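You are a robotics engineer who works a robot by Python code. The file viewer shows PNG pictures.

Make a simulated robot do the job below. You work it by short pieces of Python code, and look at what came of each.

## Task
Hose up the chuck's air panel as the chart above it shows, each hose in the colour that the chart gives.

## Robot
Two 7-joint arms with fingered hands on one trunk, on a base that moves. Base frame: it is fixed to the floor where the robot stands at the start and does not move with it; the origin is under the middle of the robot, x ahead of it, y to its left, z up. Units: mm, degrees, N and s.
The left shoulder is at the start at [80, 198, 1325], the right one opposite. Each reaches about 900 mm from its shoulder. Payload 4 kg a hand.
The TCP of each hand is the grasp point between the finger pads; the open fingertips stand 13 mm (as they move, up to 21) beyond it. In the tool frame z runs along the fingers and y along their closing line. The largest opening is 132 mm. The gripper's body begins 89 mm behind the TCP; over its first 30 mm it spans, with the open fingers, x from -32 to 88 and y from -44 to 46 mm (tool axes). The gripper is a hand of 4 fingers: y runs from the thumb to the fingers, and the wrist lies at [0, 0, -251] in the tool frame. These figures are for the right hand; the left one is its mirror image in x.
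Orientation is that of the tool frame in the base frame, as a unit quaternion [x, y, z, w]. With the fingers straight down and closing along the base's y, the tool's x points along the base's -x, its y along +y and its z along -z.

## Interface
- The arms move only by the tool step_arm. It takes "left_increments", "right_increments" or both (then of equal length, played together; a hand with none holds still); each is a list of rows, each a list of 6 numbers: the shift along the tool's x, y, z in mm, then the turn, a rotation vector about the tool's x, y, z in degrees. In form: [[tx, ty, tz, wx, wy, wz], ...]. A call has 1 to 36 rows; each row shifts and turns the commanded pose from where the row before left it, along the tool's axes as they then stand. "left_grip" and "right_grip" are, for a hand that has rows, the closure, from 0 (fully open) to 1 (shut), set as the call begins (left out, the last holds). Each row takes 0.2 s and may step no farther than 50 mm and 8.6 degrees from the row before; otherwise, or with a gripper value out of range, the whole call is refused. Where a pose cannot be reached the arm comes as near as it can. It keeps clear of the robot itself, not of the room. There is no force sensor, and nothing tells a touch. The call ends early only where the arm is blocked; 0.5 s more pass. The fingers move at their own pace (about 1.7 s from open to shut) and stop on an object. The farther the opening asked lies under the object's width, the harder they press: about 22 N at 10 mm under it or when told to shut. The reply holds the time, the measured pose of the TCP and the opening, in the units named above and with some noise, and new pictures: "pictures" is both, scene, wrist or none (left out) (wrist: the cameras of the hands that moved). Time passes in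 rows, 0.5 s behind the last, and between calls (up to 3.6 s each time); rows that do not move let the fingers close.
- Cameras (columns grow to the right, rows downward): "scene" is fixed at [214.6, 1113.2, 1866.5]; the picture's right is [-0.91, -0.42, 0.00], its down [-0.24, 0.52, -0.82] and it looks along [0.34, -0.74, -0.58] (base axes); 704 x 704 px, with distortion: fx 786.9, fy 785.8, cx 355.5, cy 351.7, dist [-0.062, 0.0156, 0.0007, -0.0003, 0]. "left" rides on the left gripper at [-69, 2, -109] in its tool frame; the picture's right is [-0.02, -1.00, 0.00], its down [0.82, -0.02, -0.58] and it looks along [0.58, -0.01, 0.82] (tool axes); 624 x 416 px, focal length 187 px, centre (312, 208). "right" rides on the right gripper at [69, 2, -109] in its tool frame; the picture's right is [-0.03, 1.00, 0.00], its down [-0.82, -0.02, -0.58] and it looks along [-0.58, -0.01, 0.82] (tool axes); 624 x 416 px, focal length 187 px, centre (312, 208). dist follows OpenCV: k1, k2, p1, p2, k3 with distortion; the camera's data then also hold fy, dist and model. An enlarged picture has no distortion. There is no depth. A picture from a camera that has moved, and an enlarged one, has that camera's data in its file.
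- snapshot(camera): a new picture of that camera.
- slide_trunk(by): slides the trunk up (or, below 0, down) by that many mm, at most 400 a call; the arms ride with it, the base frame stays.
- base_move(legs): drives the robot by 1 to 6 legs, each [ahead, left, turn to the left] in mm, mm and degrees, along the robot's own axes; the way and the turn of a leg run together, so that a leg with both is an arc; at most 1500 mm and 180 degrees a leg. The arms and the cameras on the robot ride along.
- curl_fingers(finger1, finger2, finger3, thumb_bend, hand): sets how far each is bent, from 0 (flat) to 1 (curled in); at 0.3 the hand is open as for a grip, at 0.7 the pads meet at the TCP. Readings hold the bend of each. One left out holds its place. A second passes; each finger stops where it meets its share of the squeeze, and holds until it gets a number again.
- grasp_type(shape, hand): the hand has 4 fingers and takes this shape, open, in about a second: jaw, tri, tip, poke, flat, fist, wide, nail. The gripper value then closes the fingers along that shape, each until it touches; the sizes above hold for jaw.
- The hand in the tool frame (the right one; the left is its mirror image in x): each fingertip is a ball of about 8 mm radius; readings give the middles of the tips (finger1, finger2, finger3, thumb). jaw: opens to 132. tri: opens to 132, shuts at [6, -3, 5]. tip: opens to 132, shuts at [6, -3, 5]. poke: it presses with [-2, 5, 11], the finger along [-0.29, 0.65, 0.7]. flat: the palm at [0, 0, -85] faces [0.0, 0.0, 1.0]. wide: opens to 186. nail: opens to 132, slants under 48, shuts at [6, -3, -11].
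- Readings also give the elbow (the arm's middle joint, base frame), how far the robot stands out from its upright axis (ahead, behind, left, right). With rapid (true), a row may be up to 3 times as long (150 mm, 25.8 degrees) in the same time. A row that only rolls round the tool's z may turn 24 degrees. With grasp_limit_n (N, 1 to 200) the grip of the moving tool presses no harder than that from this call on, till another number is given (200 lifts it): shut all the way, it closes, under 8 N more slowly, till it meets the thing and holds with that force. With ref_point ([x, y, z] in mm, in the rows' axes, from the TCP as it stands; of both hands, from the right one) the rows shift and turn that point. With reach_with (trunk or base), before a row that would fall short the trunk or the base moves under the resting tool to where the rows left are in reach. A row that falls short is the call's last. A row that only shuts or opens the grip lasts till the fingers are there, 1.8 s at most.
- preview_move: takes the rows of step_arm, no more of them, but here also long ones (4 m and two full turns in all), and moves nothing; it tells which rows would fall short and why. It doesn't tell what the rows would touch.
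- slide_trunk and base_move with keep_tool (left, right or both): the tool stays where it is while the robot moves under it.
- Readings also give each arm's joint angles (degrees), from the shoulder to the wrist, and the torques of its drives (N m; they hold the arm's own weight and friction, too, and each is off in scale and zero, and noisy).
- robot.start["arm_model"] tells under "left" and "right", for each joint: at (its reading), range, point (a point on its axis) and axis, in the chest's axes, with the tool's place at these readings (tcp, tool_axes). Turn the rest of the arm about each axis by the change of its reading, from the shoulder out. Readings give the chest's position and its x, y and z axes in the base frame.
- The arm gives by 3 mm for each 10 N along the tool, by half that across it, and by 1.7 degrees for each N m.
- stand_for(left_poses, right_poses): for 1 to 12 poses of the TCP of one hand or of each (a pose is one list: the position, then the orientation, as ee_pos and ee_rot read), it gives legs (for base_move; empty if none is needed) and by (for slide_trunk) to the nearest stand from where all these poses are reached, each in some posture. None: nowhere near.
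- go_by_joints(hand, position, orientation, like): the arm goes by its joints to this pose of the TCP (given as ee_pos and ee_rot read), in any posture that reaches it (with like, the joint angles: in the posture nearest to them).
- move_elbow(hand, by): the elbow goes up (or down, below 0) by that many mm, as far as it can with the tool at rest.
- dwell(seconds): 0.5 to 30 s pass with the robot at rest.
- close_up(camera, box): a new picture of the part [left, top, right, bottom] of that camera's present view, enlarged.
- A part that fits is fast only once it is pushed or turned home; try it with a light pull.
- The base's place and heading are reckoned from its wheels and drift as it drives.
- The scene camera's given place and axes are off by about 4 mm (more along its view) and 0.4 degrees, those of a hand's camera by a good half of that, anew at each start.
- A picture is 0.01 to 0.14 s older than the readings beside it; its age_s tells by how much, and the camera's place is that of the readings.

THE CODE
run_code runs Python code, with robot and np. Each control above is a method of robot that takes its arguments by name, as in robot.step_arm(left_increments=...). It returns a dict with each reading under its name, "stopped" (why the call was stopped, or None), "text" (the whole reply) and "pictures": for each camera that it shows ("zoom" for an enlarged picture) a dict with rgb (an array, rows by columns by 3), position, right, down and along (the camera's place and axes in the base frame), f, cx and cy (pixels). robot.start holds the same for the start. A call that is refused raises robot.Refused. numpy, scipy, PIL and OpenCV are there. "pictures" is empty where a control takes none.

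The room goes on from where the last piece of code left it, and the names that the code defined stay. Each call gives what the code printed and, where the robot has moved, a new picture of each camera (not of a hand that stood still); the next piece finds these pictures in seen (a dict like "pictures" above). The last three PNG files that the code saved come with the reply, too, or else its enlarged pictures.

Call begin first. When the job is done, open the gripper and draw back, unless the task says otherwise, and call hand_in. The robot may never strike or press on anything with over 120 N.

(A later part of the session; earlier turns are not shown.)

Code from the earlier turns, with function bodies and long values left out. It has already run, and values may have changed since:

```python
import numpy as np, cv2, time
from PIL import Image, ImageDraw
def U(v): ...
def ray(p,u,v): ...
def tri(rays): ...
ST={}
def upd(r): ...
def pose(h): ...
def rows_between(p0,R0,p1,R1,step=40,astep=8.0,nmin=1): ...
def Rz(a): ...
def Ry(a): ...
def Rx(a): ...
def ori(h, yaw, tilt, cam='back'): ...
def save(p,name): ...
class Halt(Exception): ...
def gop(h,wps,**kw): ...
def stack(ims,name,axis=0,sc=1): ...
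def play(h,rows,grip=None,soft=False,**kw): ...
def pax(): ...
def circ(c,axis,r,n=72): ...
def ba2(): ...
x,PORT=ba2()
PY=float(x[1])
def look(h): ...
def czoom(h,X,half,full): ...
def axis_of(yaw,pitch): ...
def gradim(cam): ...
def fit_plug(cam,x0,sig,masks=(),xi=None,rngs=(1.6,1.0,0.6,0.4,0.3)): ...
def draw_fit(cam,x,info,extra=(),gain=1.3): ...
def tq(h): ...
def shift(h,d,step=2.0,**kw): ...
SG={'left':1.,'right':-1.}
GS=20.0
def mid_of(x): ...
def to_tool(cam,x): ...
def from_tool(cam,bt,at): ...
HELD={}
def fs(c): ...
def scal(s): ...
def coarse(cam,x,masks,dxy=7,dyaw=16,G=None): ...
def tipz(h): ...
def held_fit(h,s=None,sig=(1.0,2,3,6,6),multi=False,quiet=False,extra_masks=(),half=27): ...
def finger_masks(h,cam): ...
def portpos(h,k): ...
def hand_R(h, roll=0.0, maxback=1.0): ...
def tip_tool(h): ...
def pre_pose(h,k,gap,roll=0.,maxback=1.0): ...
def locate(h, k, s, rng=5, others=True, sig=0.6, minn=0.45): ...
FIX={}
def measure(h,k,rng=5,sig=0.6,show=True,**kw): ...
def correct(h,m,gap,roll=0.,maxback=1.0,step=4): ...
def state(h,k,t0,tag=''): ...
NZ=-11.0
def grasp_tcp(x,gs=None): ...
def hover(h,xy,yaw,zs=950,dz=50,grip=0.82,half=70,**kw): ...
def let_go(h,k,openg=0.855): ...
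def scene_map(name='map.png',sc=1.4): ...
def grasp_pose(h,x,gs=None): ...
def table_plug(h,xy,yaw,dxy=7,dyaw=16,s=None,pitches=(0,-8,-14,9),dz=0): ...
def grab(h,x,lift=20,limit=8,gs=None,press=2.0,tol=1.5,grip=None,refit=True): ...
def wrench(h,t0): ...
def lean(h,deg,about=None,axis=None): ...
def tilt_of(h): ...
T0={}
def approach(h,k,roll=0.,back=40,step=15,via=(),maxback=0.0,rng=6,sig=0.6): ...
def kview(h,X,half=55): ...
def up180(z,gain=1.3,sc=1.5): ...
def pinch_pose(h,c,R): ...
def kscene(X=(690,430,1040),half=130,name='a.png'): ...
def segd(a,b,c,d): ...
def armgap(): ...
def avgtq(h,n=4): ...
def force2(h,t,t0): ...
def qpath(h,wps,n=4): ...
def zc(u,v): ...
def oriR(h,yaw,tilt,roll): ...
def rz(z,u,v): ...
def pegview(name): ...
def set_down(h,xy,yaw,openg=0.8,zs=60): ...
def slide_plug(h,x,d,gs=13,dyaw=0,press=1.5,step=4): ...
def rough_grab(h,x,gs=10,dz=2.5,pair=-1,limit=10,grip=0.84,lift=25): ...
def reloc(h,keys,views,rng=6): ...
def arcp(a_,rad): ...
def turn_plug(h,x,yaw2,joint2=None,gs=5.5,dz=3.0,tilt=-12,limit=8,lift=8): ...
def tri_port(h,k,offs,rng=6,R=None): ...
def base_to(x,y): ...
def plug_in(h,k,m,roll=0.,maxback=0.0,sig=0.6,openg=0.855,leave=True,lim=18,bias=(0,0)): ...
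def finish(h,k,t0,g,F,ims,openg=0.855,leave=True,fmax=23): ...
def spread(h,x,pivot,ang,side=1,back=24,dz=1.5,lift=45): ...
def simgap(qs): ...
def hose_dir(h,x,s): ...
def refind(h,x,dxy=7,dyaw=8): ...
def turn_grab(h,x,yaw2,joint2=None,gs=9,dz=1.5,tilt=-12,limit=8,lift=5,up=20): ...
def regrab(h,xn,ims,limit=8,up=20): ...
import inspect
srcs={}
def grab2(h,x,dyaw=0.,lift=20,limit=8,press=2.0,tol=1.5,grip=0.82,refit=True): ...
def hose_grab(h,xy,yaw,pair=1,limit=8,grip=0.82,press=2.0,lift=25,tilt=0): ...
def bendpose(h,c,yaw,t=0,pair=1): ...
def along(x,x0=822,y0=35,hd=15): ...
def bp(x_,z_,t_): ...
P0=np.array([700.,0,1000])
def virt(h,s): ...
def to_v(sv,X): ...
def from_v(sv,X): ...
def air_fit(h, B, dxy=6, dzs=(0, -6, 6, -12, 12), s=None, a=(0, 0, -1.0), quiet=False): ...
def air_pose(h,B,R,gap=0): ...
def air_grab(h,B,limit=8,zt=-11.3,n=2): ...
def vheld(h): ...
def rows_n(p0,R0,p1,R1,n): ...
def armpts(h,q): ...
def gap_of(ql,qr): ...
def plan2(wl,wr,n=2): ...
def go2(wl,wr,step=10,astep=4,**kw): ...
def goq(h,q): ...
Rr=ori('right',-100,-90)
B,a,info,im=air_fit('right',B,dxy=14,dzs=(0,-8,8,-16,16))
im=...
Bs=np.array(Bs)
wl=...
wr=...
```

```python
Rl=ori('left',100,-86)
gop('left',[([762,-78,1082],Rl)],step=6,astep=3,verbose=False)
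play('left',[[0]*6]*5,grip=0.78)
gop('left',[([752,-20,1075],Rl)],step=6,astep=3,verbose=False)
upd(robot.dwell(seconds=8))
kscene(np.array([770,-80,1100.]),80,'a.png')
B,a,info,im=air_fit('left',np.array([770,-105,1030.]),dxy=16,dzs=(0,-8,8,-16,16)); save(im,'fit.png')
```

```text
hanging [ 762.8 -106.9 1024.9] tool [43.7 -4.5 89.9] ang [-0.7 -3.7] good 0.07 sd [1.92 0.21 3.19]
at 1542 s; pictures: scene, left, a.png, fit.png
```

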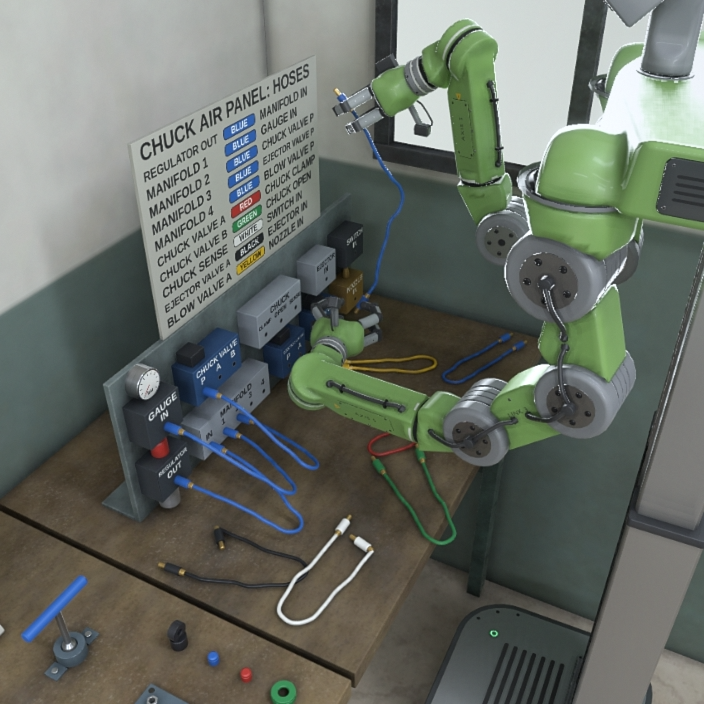

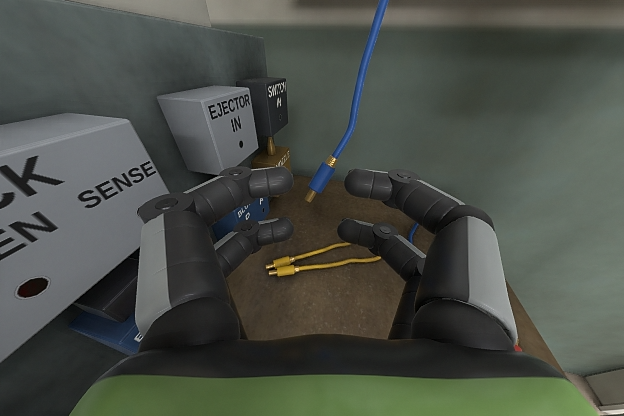

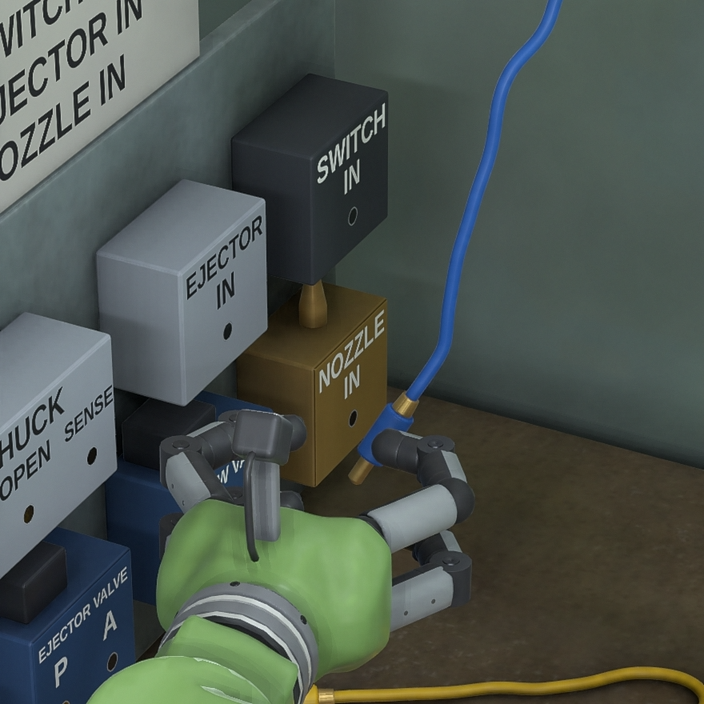

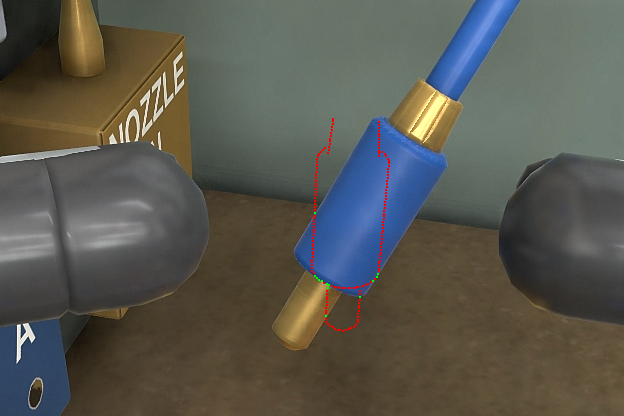

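```python
ims=[]
for i in range(6):
    upd(robot.dwell(seconds=0.5+0.15*i)); s=look('left'); ims.append(Image.fromarray(czoom('left',np.array([765,-105,1070.]),90,s)['rgb']).crop((162,0,462,416)))
stack(ims,'a.png',1)
```

```text
at 1548 s; pictures: scene, a.png
```

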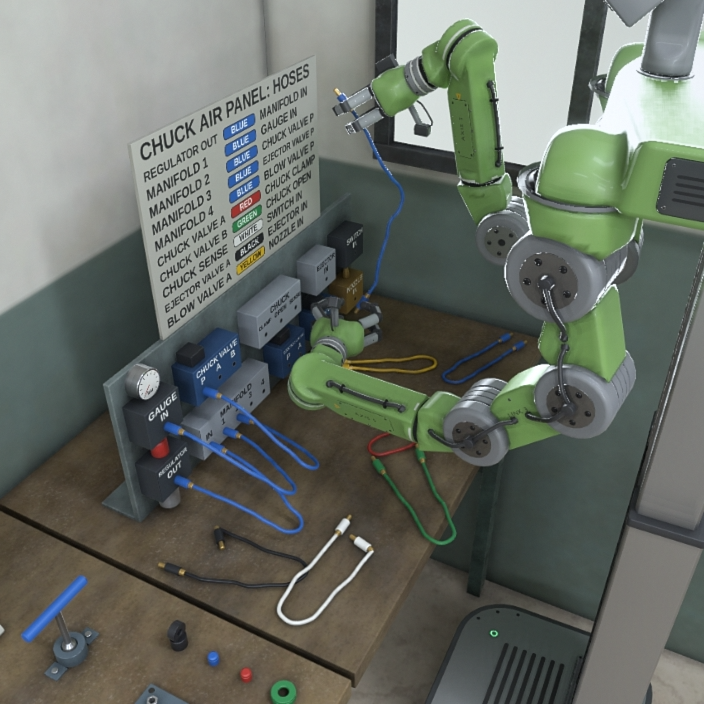

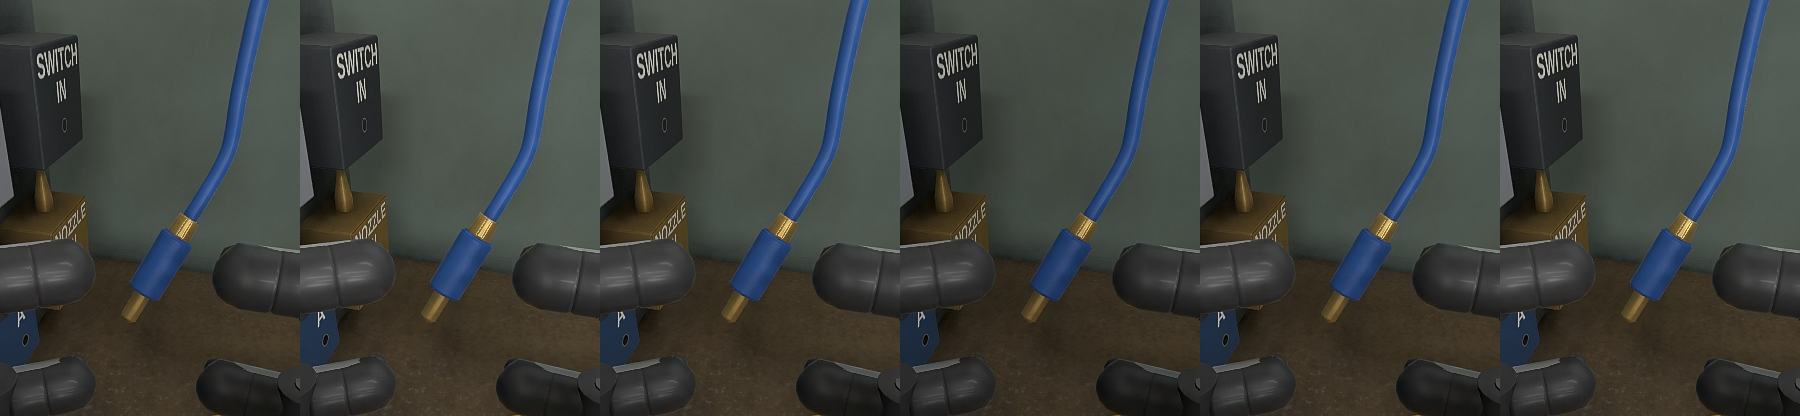

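```python
shift('right',[0,0,10],step=3); ims=[]
for i in range(4):
    upd(robot.dwell(seconds=1.0)); s=look('left'); ims.append(Image.fromarray(czoom('left',np.array([765,-105,1070.]),90,s)['rgb']).crop((162,0,462,416)))
stack(ims,'a.png',1)
```

```text
at 1553 s; pictures: scene, right, a.png
```

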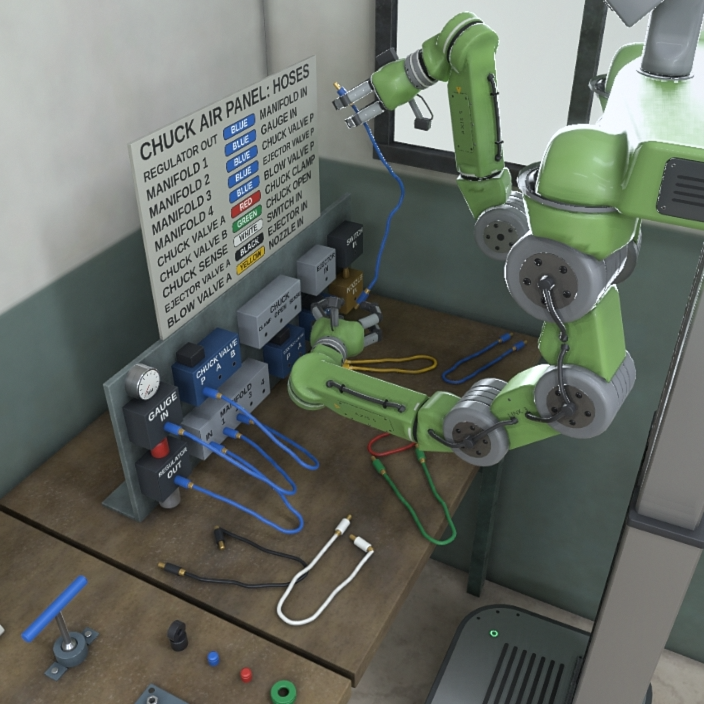

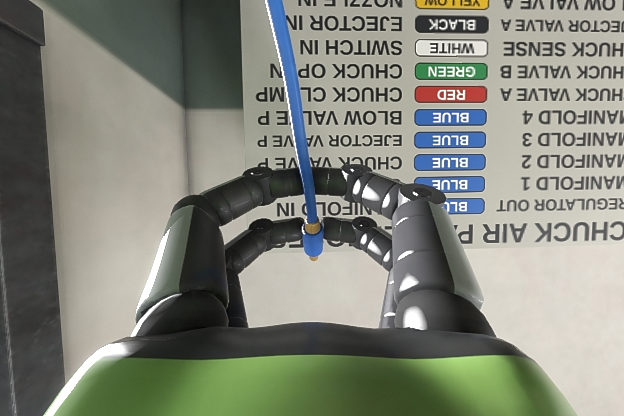

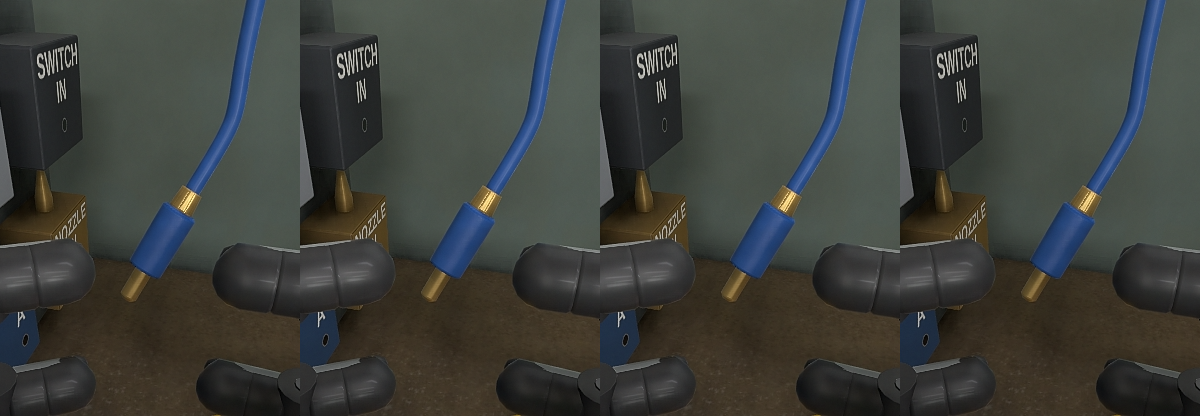

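```python
def vheld2(h,pts=(0,-8,-16,-24,8,16),show=True):
    s=virt(h,look(h)); best=None; z=czoom(h,P0+s['R']@np.array([SG[h]*30,0,NZ]),30,s); m=finger_masks(h,z)
    for pt in pts:
        for dz in (0,-2.5,2.5):
            a=axis_of(0,pt); x0=np.r_[P0+s['R']@np.array([SG[h]*18,0,NZ+dz])+20*a,0,pt]
            x,info=fit_plug(z,x0,[2.5,2,3,5,8],m)
            if best is None or info['good']>best[1]['good']: best=(x,info)
        if best[1]['good']>0.72: break
    x,info=best; bt,at=to_tool(z,x); print(h,bt.round(1),x[3:].round(1),info['good'],np.array(ST[h+'_fingertips'])[:,1])
    if info['good']>0.5: HELD[h]=(bt,at)
    return draw_fit(z,x,info)
im1=vheld2('right')
sl=look('left'); zl=czoom('left',np.array([765,-105,1060.]),50,sl); zs=scal(kscene(np.array([765,-105,1060.]),35,'b.png'))
stack([Image.fromarray(zl['rgb']),im1],'a.png',1)
```

```text
right [-38.4   0.4 -12.2] [  0.2 -11.8] 0.84 [  3.4  12.7 -11.6  -6. ]
at 1553 s; pictures: b.png, a.png
```

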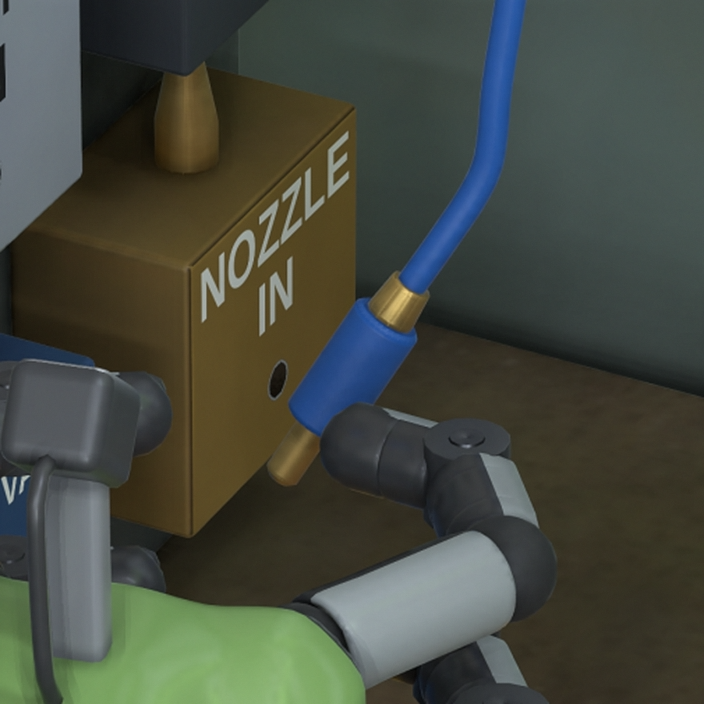

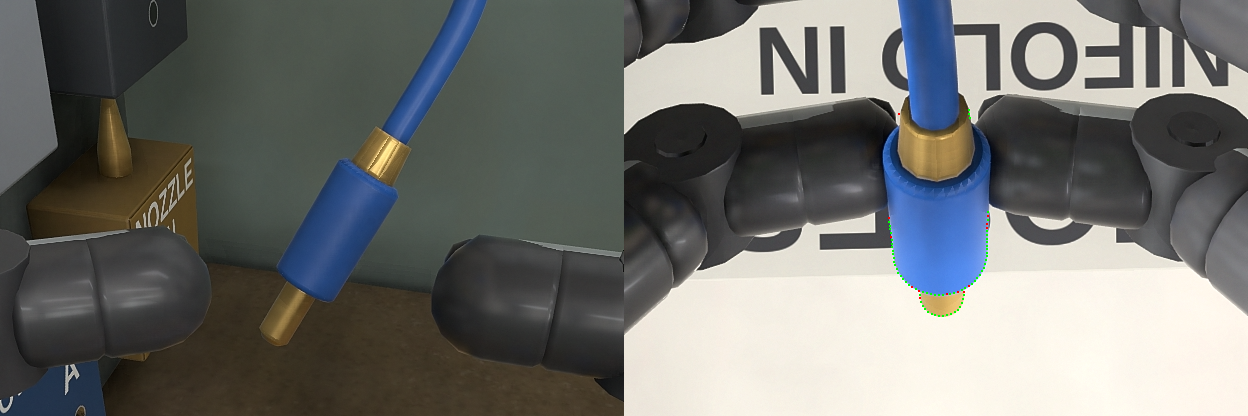

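```python
open('/workdir/runs/start0/lib24.py','w').write('''
def air_fit(h,B,a=(0,0,-1.),dxy=6,dzs=(0,-6,6,-12,12),s=None,quiet=False,free=4.0,dyaw=4):
    s=s if s is not None else look(h); sv=virt(h,s); av=sv['Q']@np.array(a); Bv=to_v(sv,B)
    x0=np.r_[Bv,np.degrees(np.arctan2(av[1],av[0])),np.degrees(np.arcsin(av[2]))]
    z=czoom(h,Bv-10*av,30+dxy*.7,sv); m=finger_masks(h,z); G=gradim(z); best=None; d=U(Bv-sv['position']); d=d/abs(d[2])
    for dz in dzs:
        x=x0.copy(); x[:3]+=d*dz
        if dxy>0: x=coarse(z,x,m,dxy,dyaw,G)
        x,info=fit_plug(z,x,[5,5,5,free,free],m)
        if best is None or info['good']>best[1]['good']: best=(x,info)
        if best[1]['good']>0.72: break
    x,info=best; B2=from_v(sv,x); a2=sv['Q'].T@axis_of(x[3],x[4])
    if not quiet: print('hanging',B2.round(1),'tool',to_tool(z,x)[0].round(1),'ang',x[3:].round(1),'good',info['good'])
    return B2,a2,info,draw_fit(z,x,info)
def R_for(h,a,zref,pitch=-3):
    # tool axes with the plug axis a forward, z near zref; the plug then has this pitch in the hand
    z=U(zref-(zref@a)*a); xx=SG[h]*np.array(a); R=np.stack([xx,np.cross(z,xx),z],1)
    return R@Ry(SG[h]*pitch)
def air_grab(h,B,a,limit=8,zt=-10.0,n=2,grip=0.84):
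    ims=[]; s=look(h); at=s['R'].T@a; tgt=np.array([SG[h]*18,0.5*SG[h],zt])+GS*at
    for it in range(n+1):
        s=look(h); d=s['R'].T@(B-s['p'])-tgt
        if it>0 and abs(d[2])<0.8 and abs(d[1])<1.5 and abs(d[0])<1.5: break
        if it==n: print('residual',d); break
        shift(h,s['R']@d,step=4); play(h,[[0]*6]*2,grip=grip)
        Bs=[]
        for k in range(2):
            B2,a2,info,im=air_fit(h,B,a,dxy=3,dzs=(0,-3,3),free=2,dyaw=2)
            if info['good']>0.5: Bs.append(B2)
        if not Bs: save(im,'fit.png'); raise Halt('lost in air')
        B=np.mean(Bs,0)
    ims.append(im); s=look(h); HELD[h]=(s['R'].T@(B-s['p']),s['R'].T@a)
    play(h,[[0]*6]*6,grip=1.0,grasp_limit_n=limit)
    x,info,z=vheld(h); ims.append(draw_fit(z,x,info)); stack(ims,'fit.png',1)
    if info['good']<0.5: raise Halt('held fit poor')
''')
exec(open('/workdir/runs/start0/lib24.py').read())
J,_=tri([ray(zl,390,137),ray(zs,413,283)]); T,_2=tri([ray(zl,270,338),ray(zs,282,478)]); print(J,_,T,_2,np.linalg.norm(J-T))
a=U(T-J); B=J+34.5*a
B,a,info,im=air_fit('left',B,a,dxy=10,dzs=(0,-8,8,-16,16,-24,24),free=8,dyaw=6); save(im,'fit.png'); print(a)
Rl=R_for('left',a,pose('left')[1][:,2]); print('pitch in hand',-np.degrees(np.arcsin((Rl.T@a)[2])))
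print(qpath('left',[(air_pose('left',B,Rl,20),Rl)],2))
```

```text
[ 746.88  -81.   1088.79] [0.34 0.34] [ 767.34  -64.66 1048.33] [0.49 0.49] 48.1949516734227
hanging [ 760.8  -67.3 1060.6] tool [10.6  0.3 48.4] ang [-29.6  11.4] good 0.75
[ 0.43  0.33 -0.84]
pitch in hand 3.0000000000000013
[[-12.94 -19.83  53.44  57.35 102.72 -76.69  11.25   0.  ]
 [-18.05 -22.2   54.66  63.08  92.7  -69.3    2.32   0.  ]]
at 1553 s; pictures: fit.png
```

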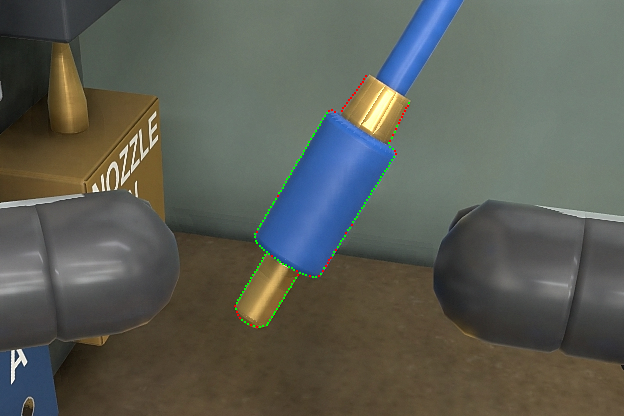

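```python
def R_for(h,a,zref,pitch=-3):
    z=U(zref-(zref@a)*a); xx=SG[h]*np.array(a); R=np.stack([xx,np.cross(z,xx),z],1)
    return R@Ry(-SG[h]*pitch)
for h in ('left','right'): print(-np.degrees(np.arcsin((R_for(h,a,pose(h)[1][:,2]).T@a)[2])))
Rl=R_for('left',a,pose('left')[1][:,2],-2)
gop('left',[(air_pose('left',B,Rl,45),Rl),(air_pose('left',B,Rl,15),Rl)],step=6,astep=5,verbose=False)
B,a,info,im=air_fit('left',B,a,dxy=5); save(im,'a.png')
if info['good']>0.55: air_grab('left',B,a)
```

```text
-3.000000000000001
-2.999999999999977
hanging [ 759.8  -66.8 1062. ] tool [36.3  2.   2.1] ang [ 0.1 -2.1] good 0.75
hanging [ 760.8  -67.3 1059.5] tool [40.5  1.  -7.7] ang [ 0.  -2.3] good 0.67
hanging [ 760.6  -67.2 1059.8] tool [40.2  1.  -7.9] ang [ 0.  -2.4] good 0.68
hanging [ 760.7  -67.6 1061.1] tool [37.8  0.7 -9.6] ang [-0.1 -2.4] good 0.68
hanging [ 760.7  -67.6 1061.1] tool [37.9  0.7 -9.6] ang [-0.1 -2.4] good 0.67
held: shoulder [ 37.67   0.61 -12.26] yaw -1.2 pitch 1.8 good 0.7 tips [  8.7  12.8 -12.1 -10.3]
at 1561 s; pictures: scene, left, a.png, fit.png
```

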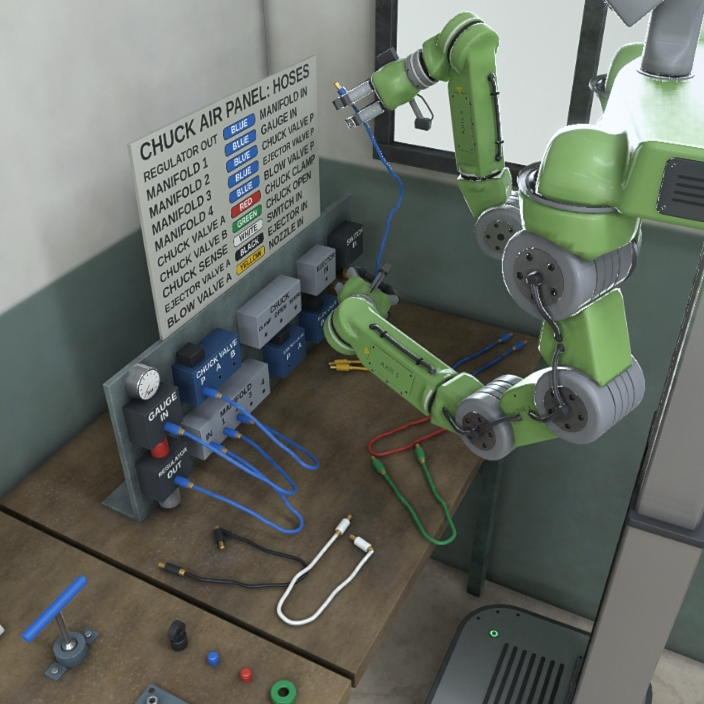

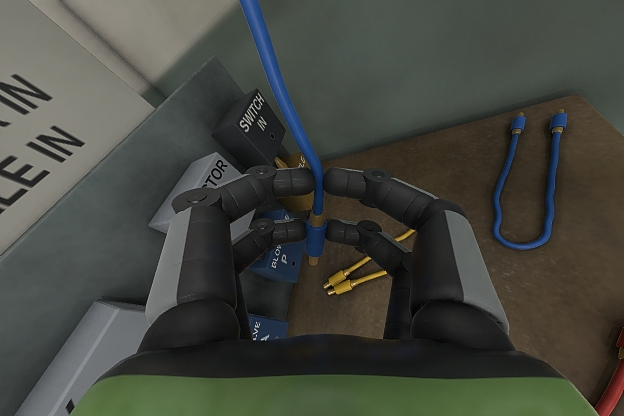

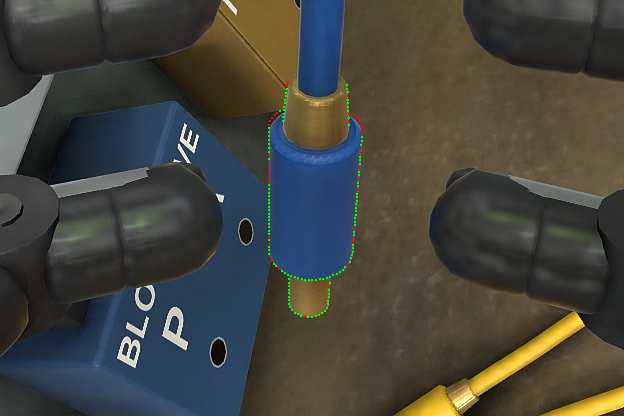

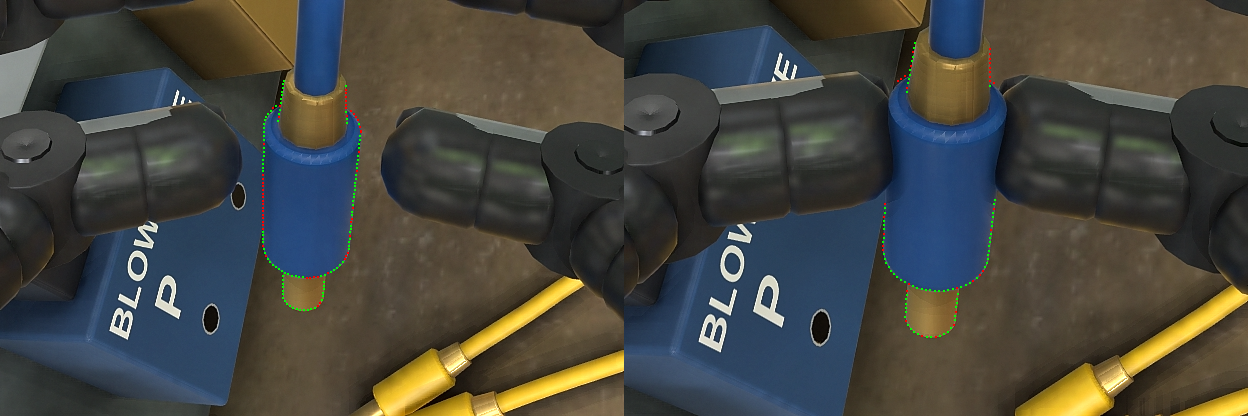

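```python
wl=[([745,40,1100],ori('left',70,-40)),([750,140,1110],ori('left',30,-3)),([755,205,1115],ori('left',0,5))]
wr=[([800,-100,1285],ori('right',0,42)),([790,-70,1135],ori('right',0,22)),([775,10,990],ori('right',0,12))]
plan2(wl,wr,1); go2(wl,wr,step=12,astep=5)
stack([vheld2('left'),vheld2('right',pts=(-12,-18,-6,-24))],'fit.png',1); kscene(np.array([750,100,1020.]),120,'a.png')
```

```text
[ -11.   -1.   81.   22.   89. -132.   49.    0.] [  -2.  -12.   74.   91.   56. -145.  -32.    0.] gap 228
[ -17.   -6.   85.   35.   72. -159.   29.    0.] [  -7.  -13.   65.   80.   54. -143.  -29.    0.] gap 213
[ -11.  -14.   81.   55.   71. -162.   -6.    0.] [ -18.   -8.   48.   72.   40. -125.  -30.    0.] gap 195
right right hand would fall short: row 5 (row 5: the arm would meet the other arm; short by 34.0 mm and 2.0 degrees; the last pose is in reach with the trunk moved by -50.0 mm; with reach_with the robot looks for a place from which the rows are in reach)
right fingertips at the last pose, as now bent (base frame): [[754.0, 14.0, 998.0], [789.0, 24.0, 1005.0], [789.0, 0.0, 1005.0], [753.0, 5.0, 998.0]]
Traceback (most recent call last):
  File "code264", line 3, in <module>
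    plan2(wl,wr,1); go2(wl,wr,step=12,astep=5)
                    ~~~^^^^^^^^^^^^^^^^^^^^^^^
Halt: preview
at 1561 s; pictures: scene
```

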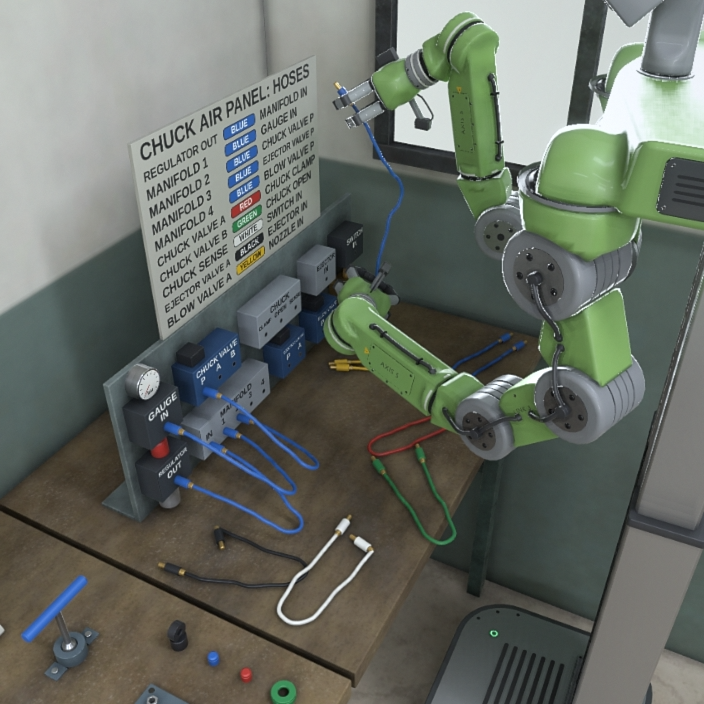

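```python
wl=[([745,40,1095],ori('left',70,-40)),([755,140,1100],ori('left',30,2)),([765,205,1110],ori('left',0,12))]
for a_,b_ in zip(wl,wr): go2([a_],[b_],step=12,astep=5)
stack([vheld2('left'),vheld2('right',pts=(-12,-18,-6,-24))],'fit.png',1); kscene(np.array([750,100,1020.]),120,'a.png')
```

```text
off [-0.8  1.5 -0.5] [-0.4  0.5  0.4]
off [ 0.9 -0.6 -1.7] [ 0.3  2.  -1.5]
off [-0.4  0.2  2.1] [-1.   0.5  1.2]
left [ 36.2   0.6 -14.4] [-0.9  2.6] 0.73 [  7.6  11.6 -12.1 -10.3]
right [-38.4  -0.1 -13.7] [ -1.5 -11. ] 0.71 [  3.4  11.  -10.7  -6. ]
at 1571 s; pictures: scene, right, left, fit.png, a.png
```

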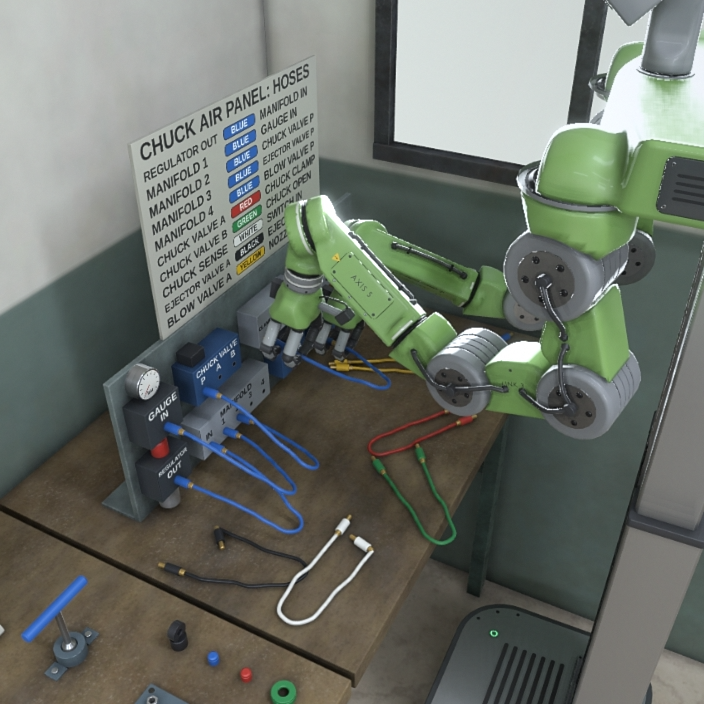

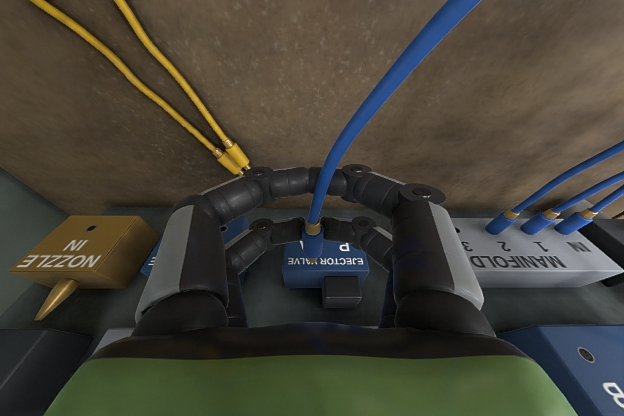

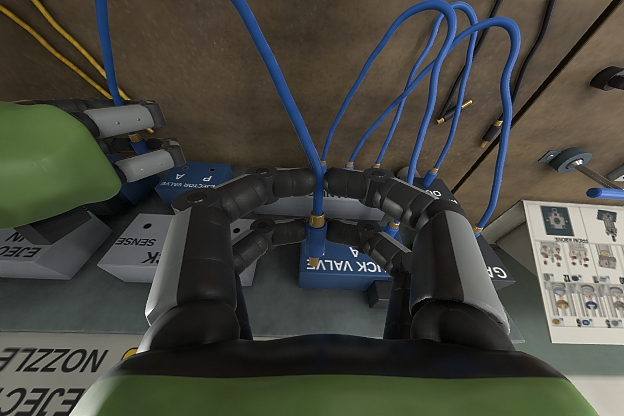

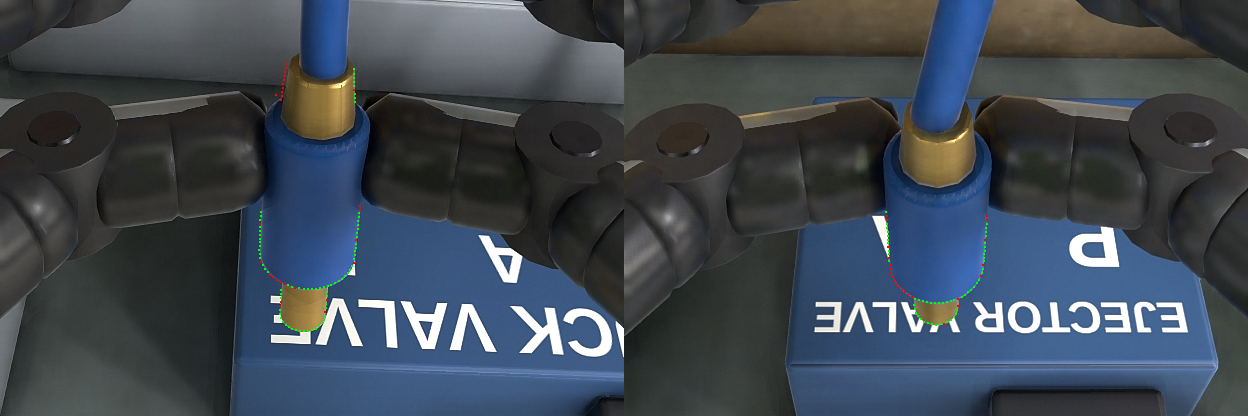

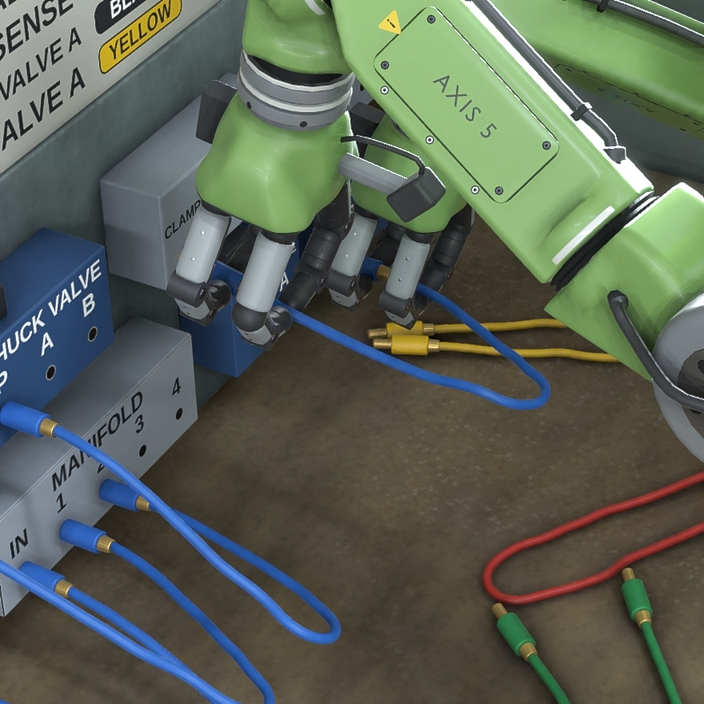

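```python
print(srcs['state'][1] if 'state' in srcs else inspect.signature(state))
m=approach('right','EVP',roll=0,back=20,step=8)
print(armgap()[0],ST['right_joint angles'])
```

```text
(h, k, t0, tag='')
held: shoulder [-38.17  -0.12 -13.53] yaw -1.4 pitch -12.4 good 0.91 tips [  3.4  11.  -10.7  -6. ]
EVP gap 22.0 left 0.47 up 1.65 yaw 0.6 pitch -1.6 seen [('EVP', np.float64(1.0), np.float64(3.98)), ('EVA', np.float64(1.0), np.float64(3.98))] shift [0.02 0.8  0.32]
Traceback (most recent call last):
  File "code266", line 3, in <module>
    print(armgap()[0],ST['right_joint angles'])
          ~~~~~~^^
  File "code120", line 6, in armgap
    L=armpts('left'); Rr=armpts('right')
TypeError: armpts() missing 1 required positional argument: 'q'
at 1574 s; pictures: scene, right, fit.png
```

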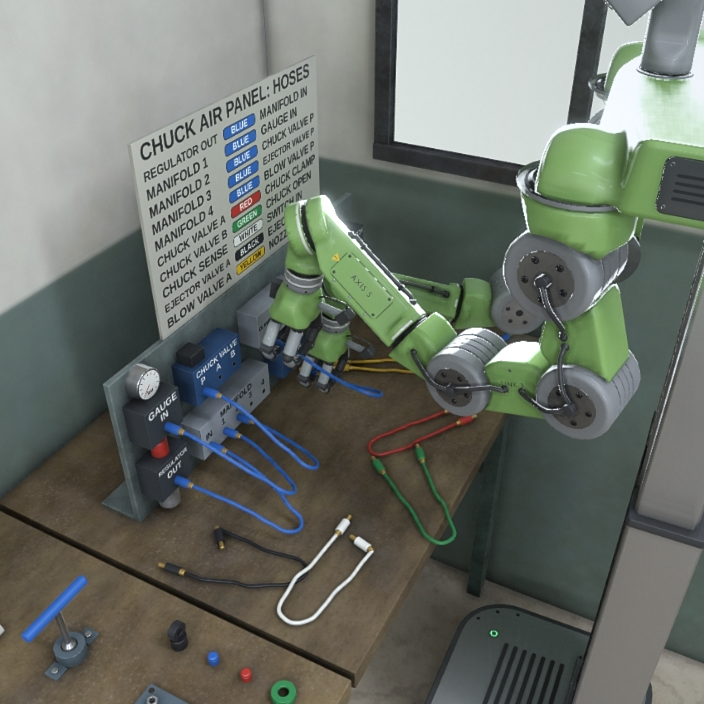

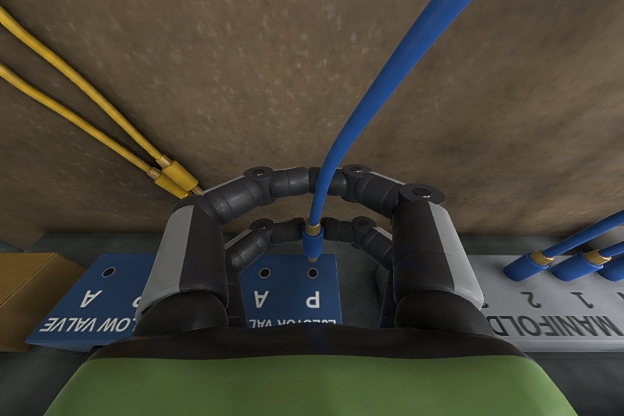

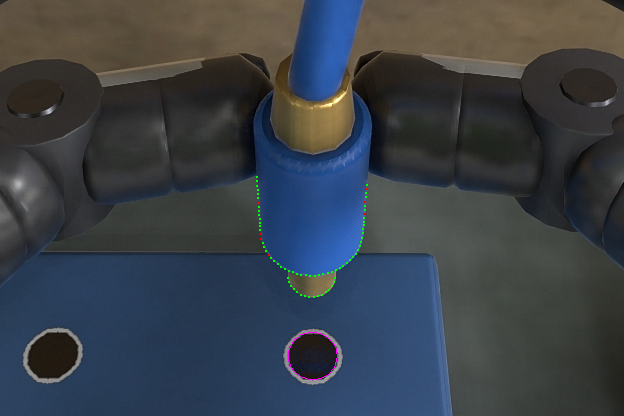

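```python
def armgap(): return (gap_of(ST['left_joint angles'],ST['right_joint angles']),)
open('/workdir/runs/start0/lib25.py','w').write('''
def enter(h,k,m,roll=0.,maxback=0.0,sig=0.6,bias=(0,0)):
    n_,ey,ez=pax(); ims=[m['im']]
    def fail(t): stack(ims,'fit.png',1); raise Halt(t)
    if not m['ok']: fail('not seen')
    correct(h,m,9,roll,maxback); m=measure(h,k,sig=sig); ims[0]=m['im']
    if not m['ok']: fail('not seen at 9')
    if abs(m['x'][4])>6.5 or abs(m['x'][3]-PY)>4: fail('plug askew')
    for it in range(2):
        if np.hypot(*m['e'][1:])>1.2:
            correct(h,m,8,roll,maxback); m=measure(h,k,sig=sig); ims[0]=m['im']
    e=m['e']; FIX[k]=portpos(h,k)+n_*((m['H']-portpos(h,k))@n_)*0.5
    shift(h,(e[1]+bias[0])*ey+(e[2]+bias[1])*ez+(e[0]-3)*n_,step=2.5); t0=tq(h); T0[h]=t0
    shift(h,11*n_,step=1.5); g,F,im=state(h,k,t0,'entered'); at=np.zeros(2)
    for o in [(0,-1.8),(0,1.8),(-1.8,0),(1.8,0),(-1.5,-3),(1.5,-3),None]:
        if g<9.9 or (g<10.8 and F[0]<4.0): break
        if o is None: ims.append(im); shift(h,-14*n_); fail('missed the hole')
        if len(ims)<2: ims.append(im)
        d=np.array(o)-at; at=np.array(o,float); R=pose(h)[1]
        rows=[list(R.T@(-8*n_/2))+[0,0,0]]*2+[list(R.T@(d[0]*ey+d[1]*ez))+[0,0,0],[0]*6]+[list(R.T@(8*n_/5))+[0,0,0]]*5
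        play(h,[[float(v) for v in r] for r in rows]); g,F,im=state(h,k,t0,'retry %s'%(o,))
    for i in range(3):
        if g<5 or F[0]>4.5: break
        shift(h,2*n_,step=1.5); g,F,im=state(h,k,t0,'deeper')
    ims.append(im); stack(ims,'fit.png',1); return g,F
def regrip_in(h,k,roll=0.,tilt=2.5,lim=18,openg=0.84):
    n_,ey,ez=pax(); x,info,z=held_fit(h,quiet=True); B=x[:3].copy()
    play(h,[[0]*6]*4,grip=openg); s=look(h); z=czoom(h,B-8*n_,30,s)
    x,info=fit_plug(z,np.r_[B,PY,0],[2,1.5,1.5,3,3],finger_masks(h,z)); print('free',x.round(1),info['good'],'to face',(portpos(h,k)-x[:3])@n_); ims=[draw_fit(z,x,info)]
    if info['good']<0.45: stack(ims,'fit.png',1); raise Halt('lost')
    R=Rz(PY)@Rx(roll)@ori(h,0,tilt); a=axis_of(x[3],x[4]); p=x[:3]-GS*a-R@np.array([SG[h]*18,0,NZ+1.2])
    play(h,rows_between(s['p'],s['R'],p,R,3,3)); s=look(h); HELD[h]=to_tool(s,x); T0[h]=tq(h)
    play(h,[[0]*6]*6,grip=1.0,grasp_limit_n=lim); g,F,im=state(h,k,T0[h],'regripped'); print(np.array(ST[h+'_fingertips'])[:,1]); ims.append(im); stack(ims,'fit.png',1)
    return g,F,ims
''')
exec(open('/workdir/runs/start0/lib25.py').read())
g,F=enter('right','EVP',m)
```

```text
held: shoulder [-37.96  -0.11 -13.73] yaw -1.4 pitch -12.4 good 0.88 tips [  3.4  11.  -10.7  -6. ]
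EVP gap 8.9 left -0.70 up -1.26 yaw -0.3 pitch -0.1 seen [('EVP', np.float64(0.72), np.float64(4.01)), ('EVA', np.float64(1.0), np.float64(3.98))] shift [ 0.26 -0.25  0.18]
held: shoulder [-37.83  -0.12 -13.82] yaw -1.4 pitch -12.4 good 0.87 tips [  3.4  11.  -10.7  -6. ]
EVP gap 8.8 left 0.37 up 0.16 yaw -0.3 pitch -0.1 seen [('EVP', np.float64(0.75), np.float64(4.0)), ('EVA', np.float64(1.0), np.float64(3.98))] shift [ 0.15 -0.16 -0.56]
entered to face 3.3 in hand [-40.2   0.5 -15.6] pitch -1.3 F [ 1.6 -0.3  2.9] good 0.5
at 1579 s; pictures: scene, right, fit.png
```

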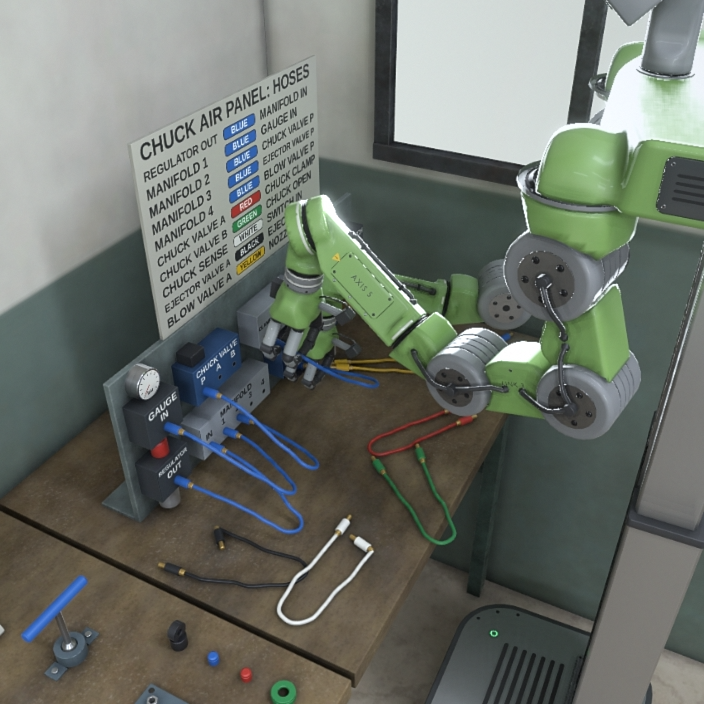

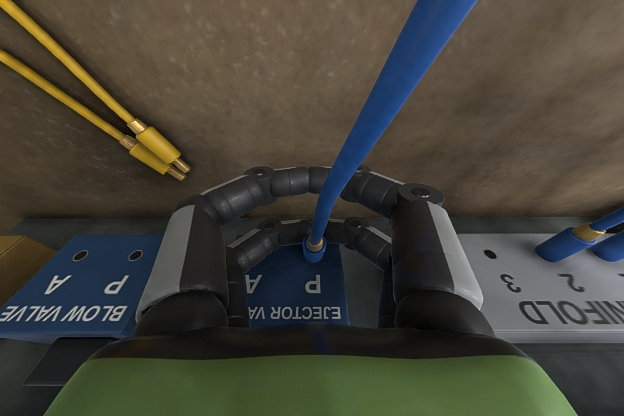

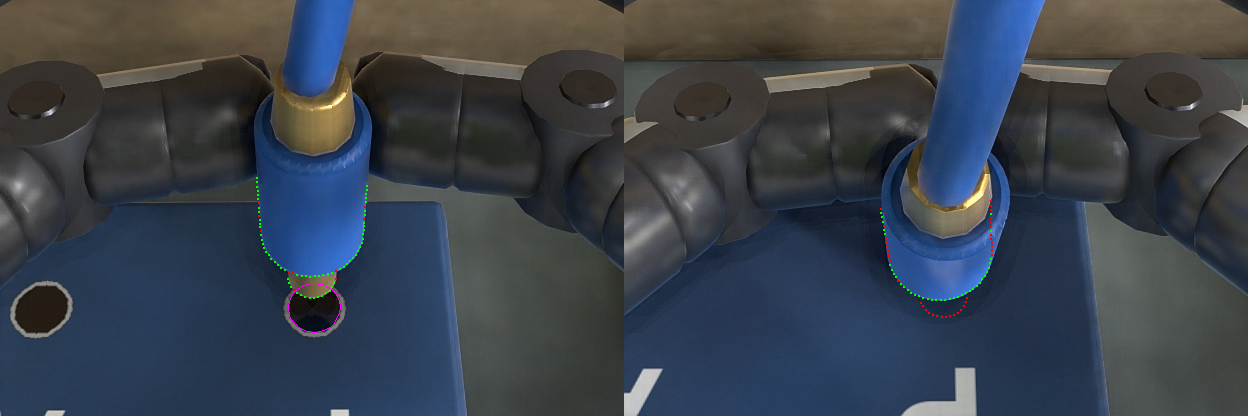

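```python
print(ST['right_fingertips'],pose('right')[0])
zs=scal(kscene(PORT['EVP']+[-25,0,0],30,'a.png'))
sl=look('left'); zl=czoom('left',PORT['EVP']+[-25,0,0],50,sl); save(zl,'b.png')
s=look('right'); z=czoom('right',PORT['EVP']+[-18,0,3],27,s); best=None
for g_ in (3,6,9,12):
  for pt in (-8,-16,-24,-32):
    a=axis_of(PY,pt); x0=np.r_[portpos('right','EVP')-g_*a,PY,pt]
    x,info=fit_plug(z,x0,[4,2,3,5,8],[])
    if best is None or info['good']>best[1]['good']: best=(x,info)
x,info=best; print(x,info['good'],x[:3]-portpos('right','EVP'),to_tool(z,x)); save(draw_fit(z,x,info,[circ(portpos('right','EVP'),pax()[0],3.95)]),'fit.png')
```

```text
[[17.8, 3.4, -11.2], [-17.7, 6.4, -14.2], [-17.8, -5.8, -14.3], [19.3, -6.0, -12.8]] [821.9  44.3 932.4]
[852.42  43.57 958.65  -4.03 -17.64] 0.86 [-8.77  0.97  3.02] (array([-35.14,   0.47, -18.81]), array([-0.86, -0.04,  0.5 ]))
at 1579 s; pictures: a.png, b.png, fit.png
```

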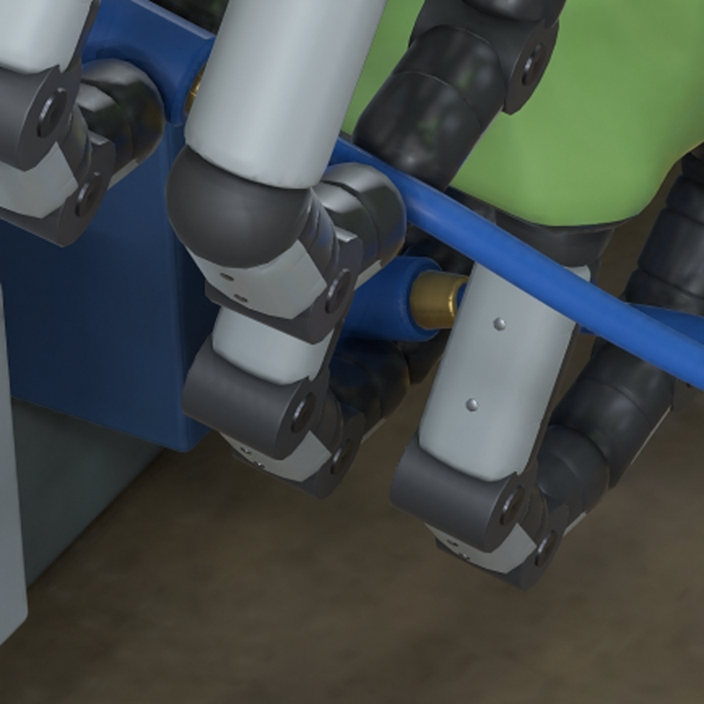

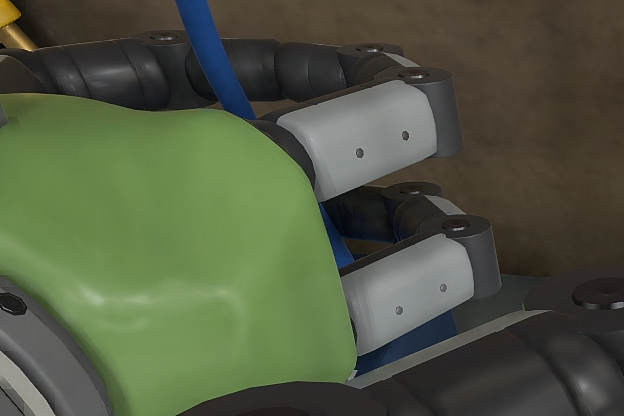

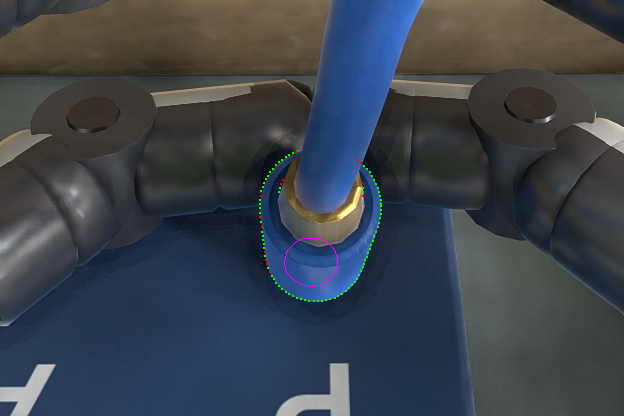

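```python
def fit_in(h,k,gs=(3,6,9,12),pts=(0,-8,8,-16,16)):
    s=look(h); z=czoom(h,PORT[k]+[-18,0,0],27,s); best=None; m=finger_masks(h,z)
    for pt in pts:
        for g_ in gs:
            a=axis_of(PY,pt); x0=np.r_[portpos(h,k)-g_*a,PY,pt]
            x,info=fit_plug(z,x0,[4,2,2,6,8],m)
            if best is None or info['good']>best[1]['good']: best=(x,info)
        if best[1]['good']>0.75: break
    x,info=best; bt,at=to_tool(z,x); print('plug-port',(x[:3]-portpos(h,k)).round(1),'yaw %.1f pitch %.1f'%(x[3]-PY,x[4]),'pinch pt in tool',(bt-GS*at).round(1),info['good'],np.array(ST[h+'_fingertips'])[:,1:].round(1).tolist())
    return x,info,draw_fit(z,x,info,[circ(portpos(h,k),pax()[0],3.95)])
play('right',[[0]*6]*3,grip=0.885)
x,info,im=fit_in('right','EVP'); save(im,'fit.png')
```

```text
plug-port [-13.9   0.6  -1. ] yaw 2.0 pitch 13.5 pinch pt in tool [ -9.3  -0.6 -14.5] 0.19 [[15.3, -9.5], [15.4, -10.2], [-16.6, -10.4], [-15.3, -10.0]]
at 1580 s; pictures: scene, right, fit.png
```

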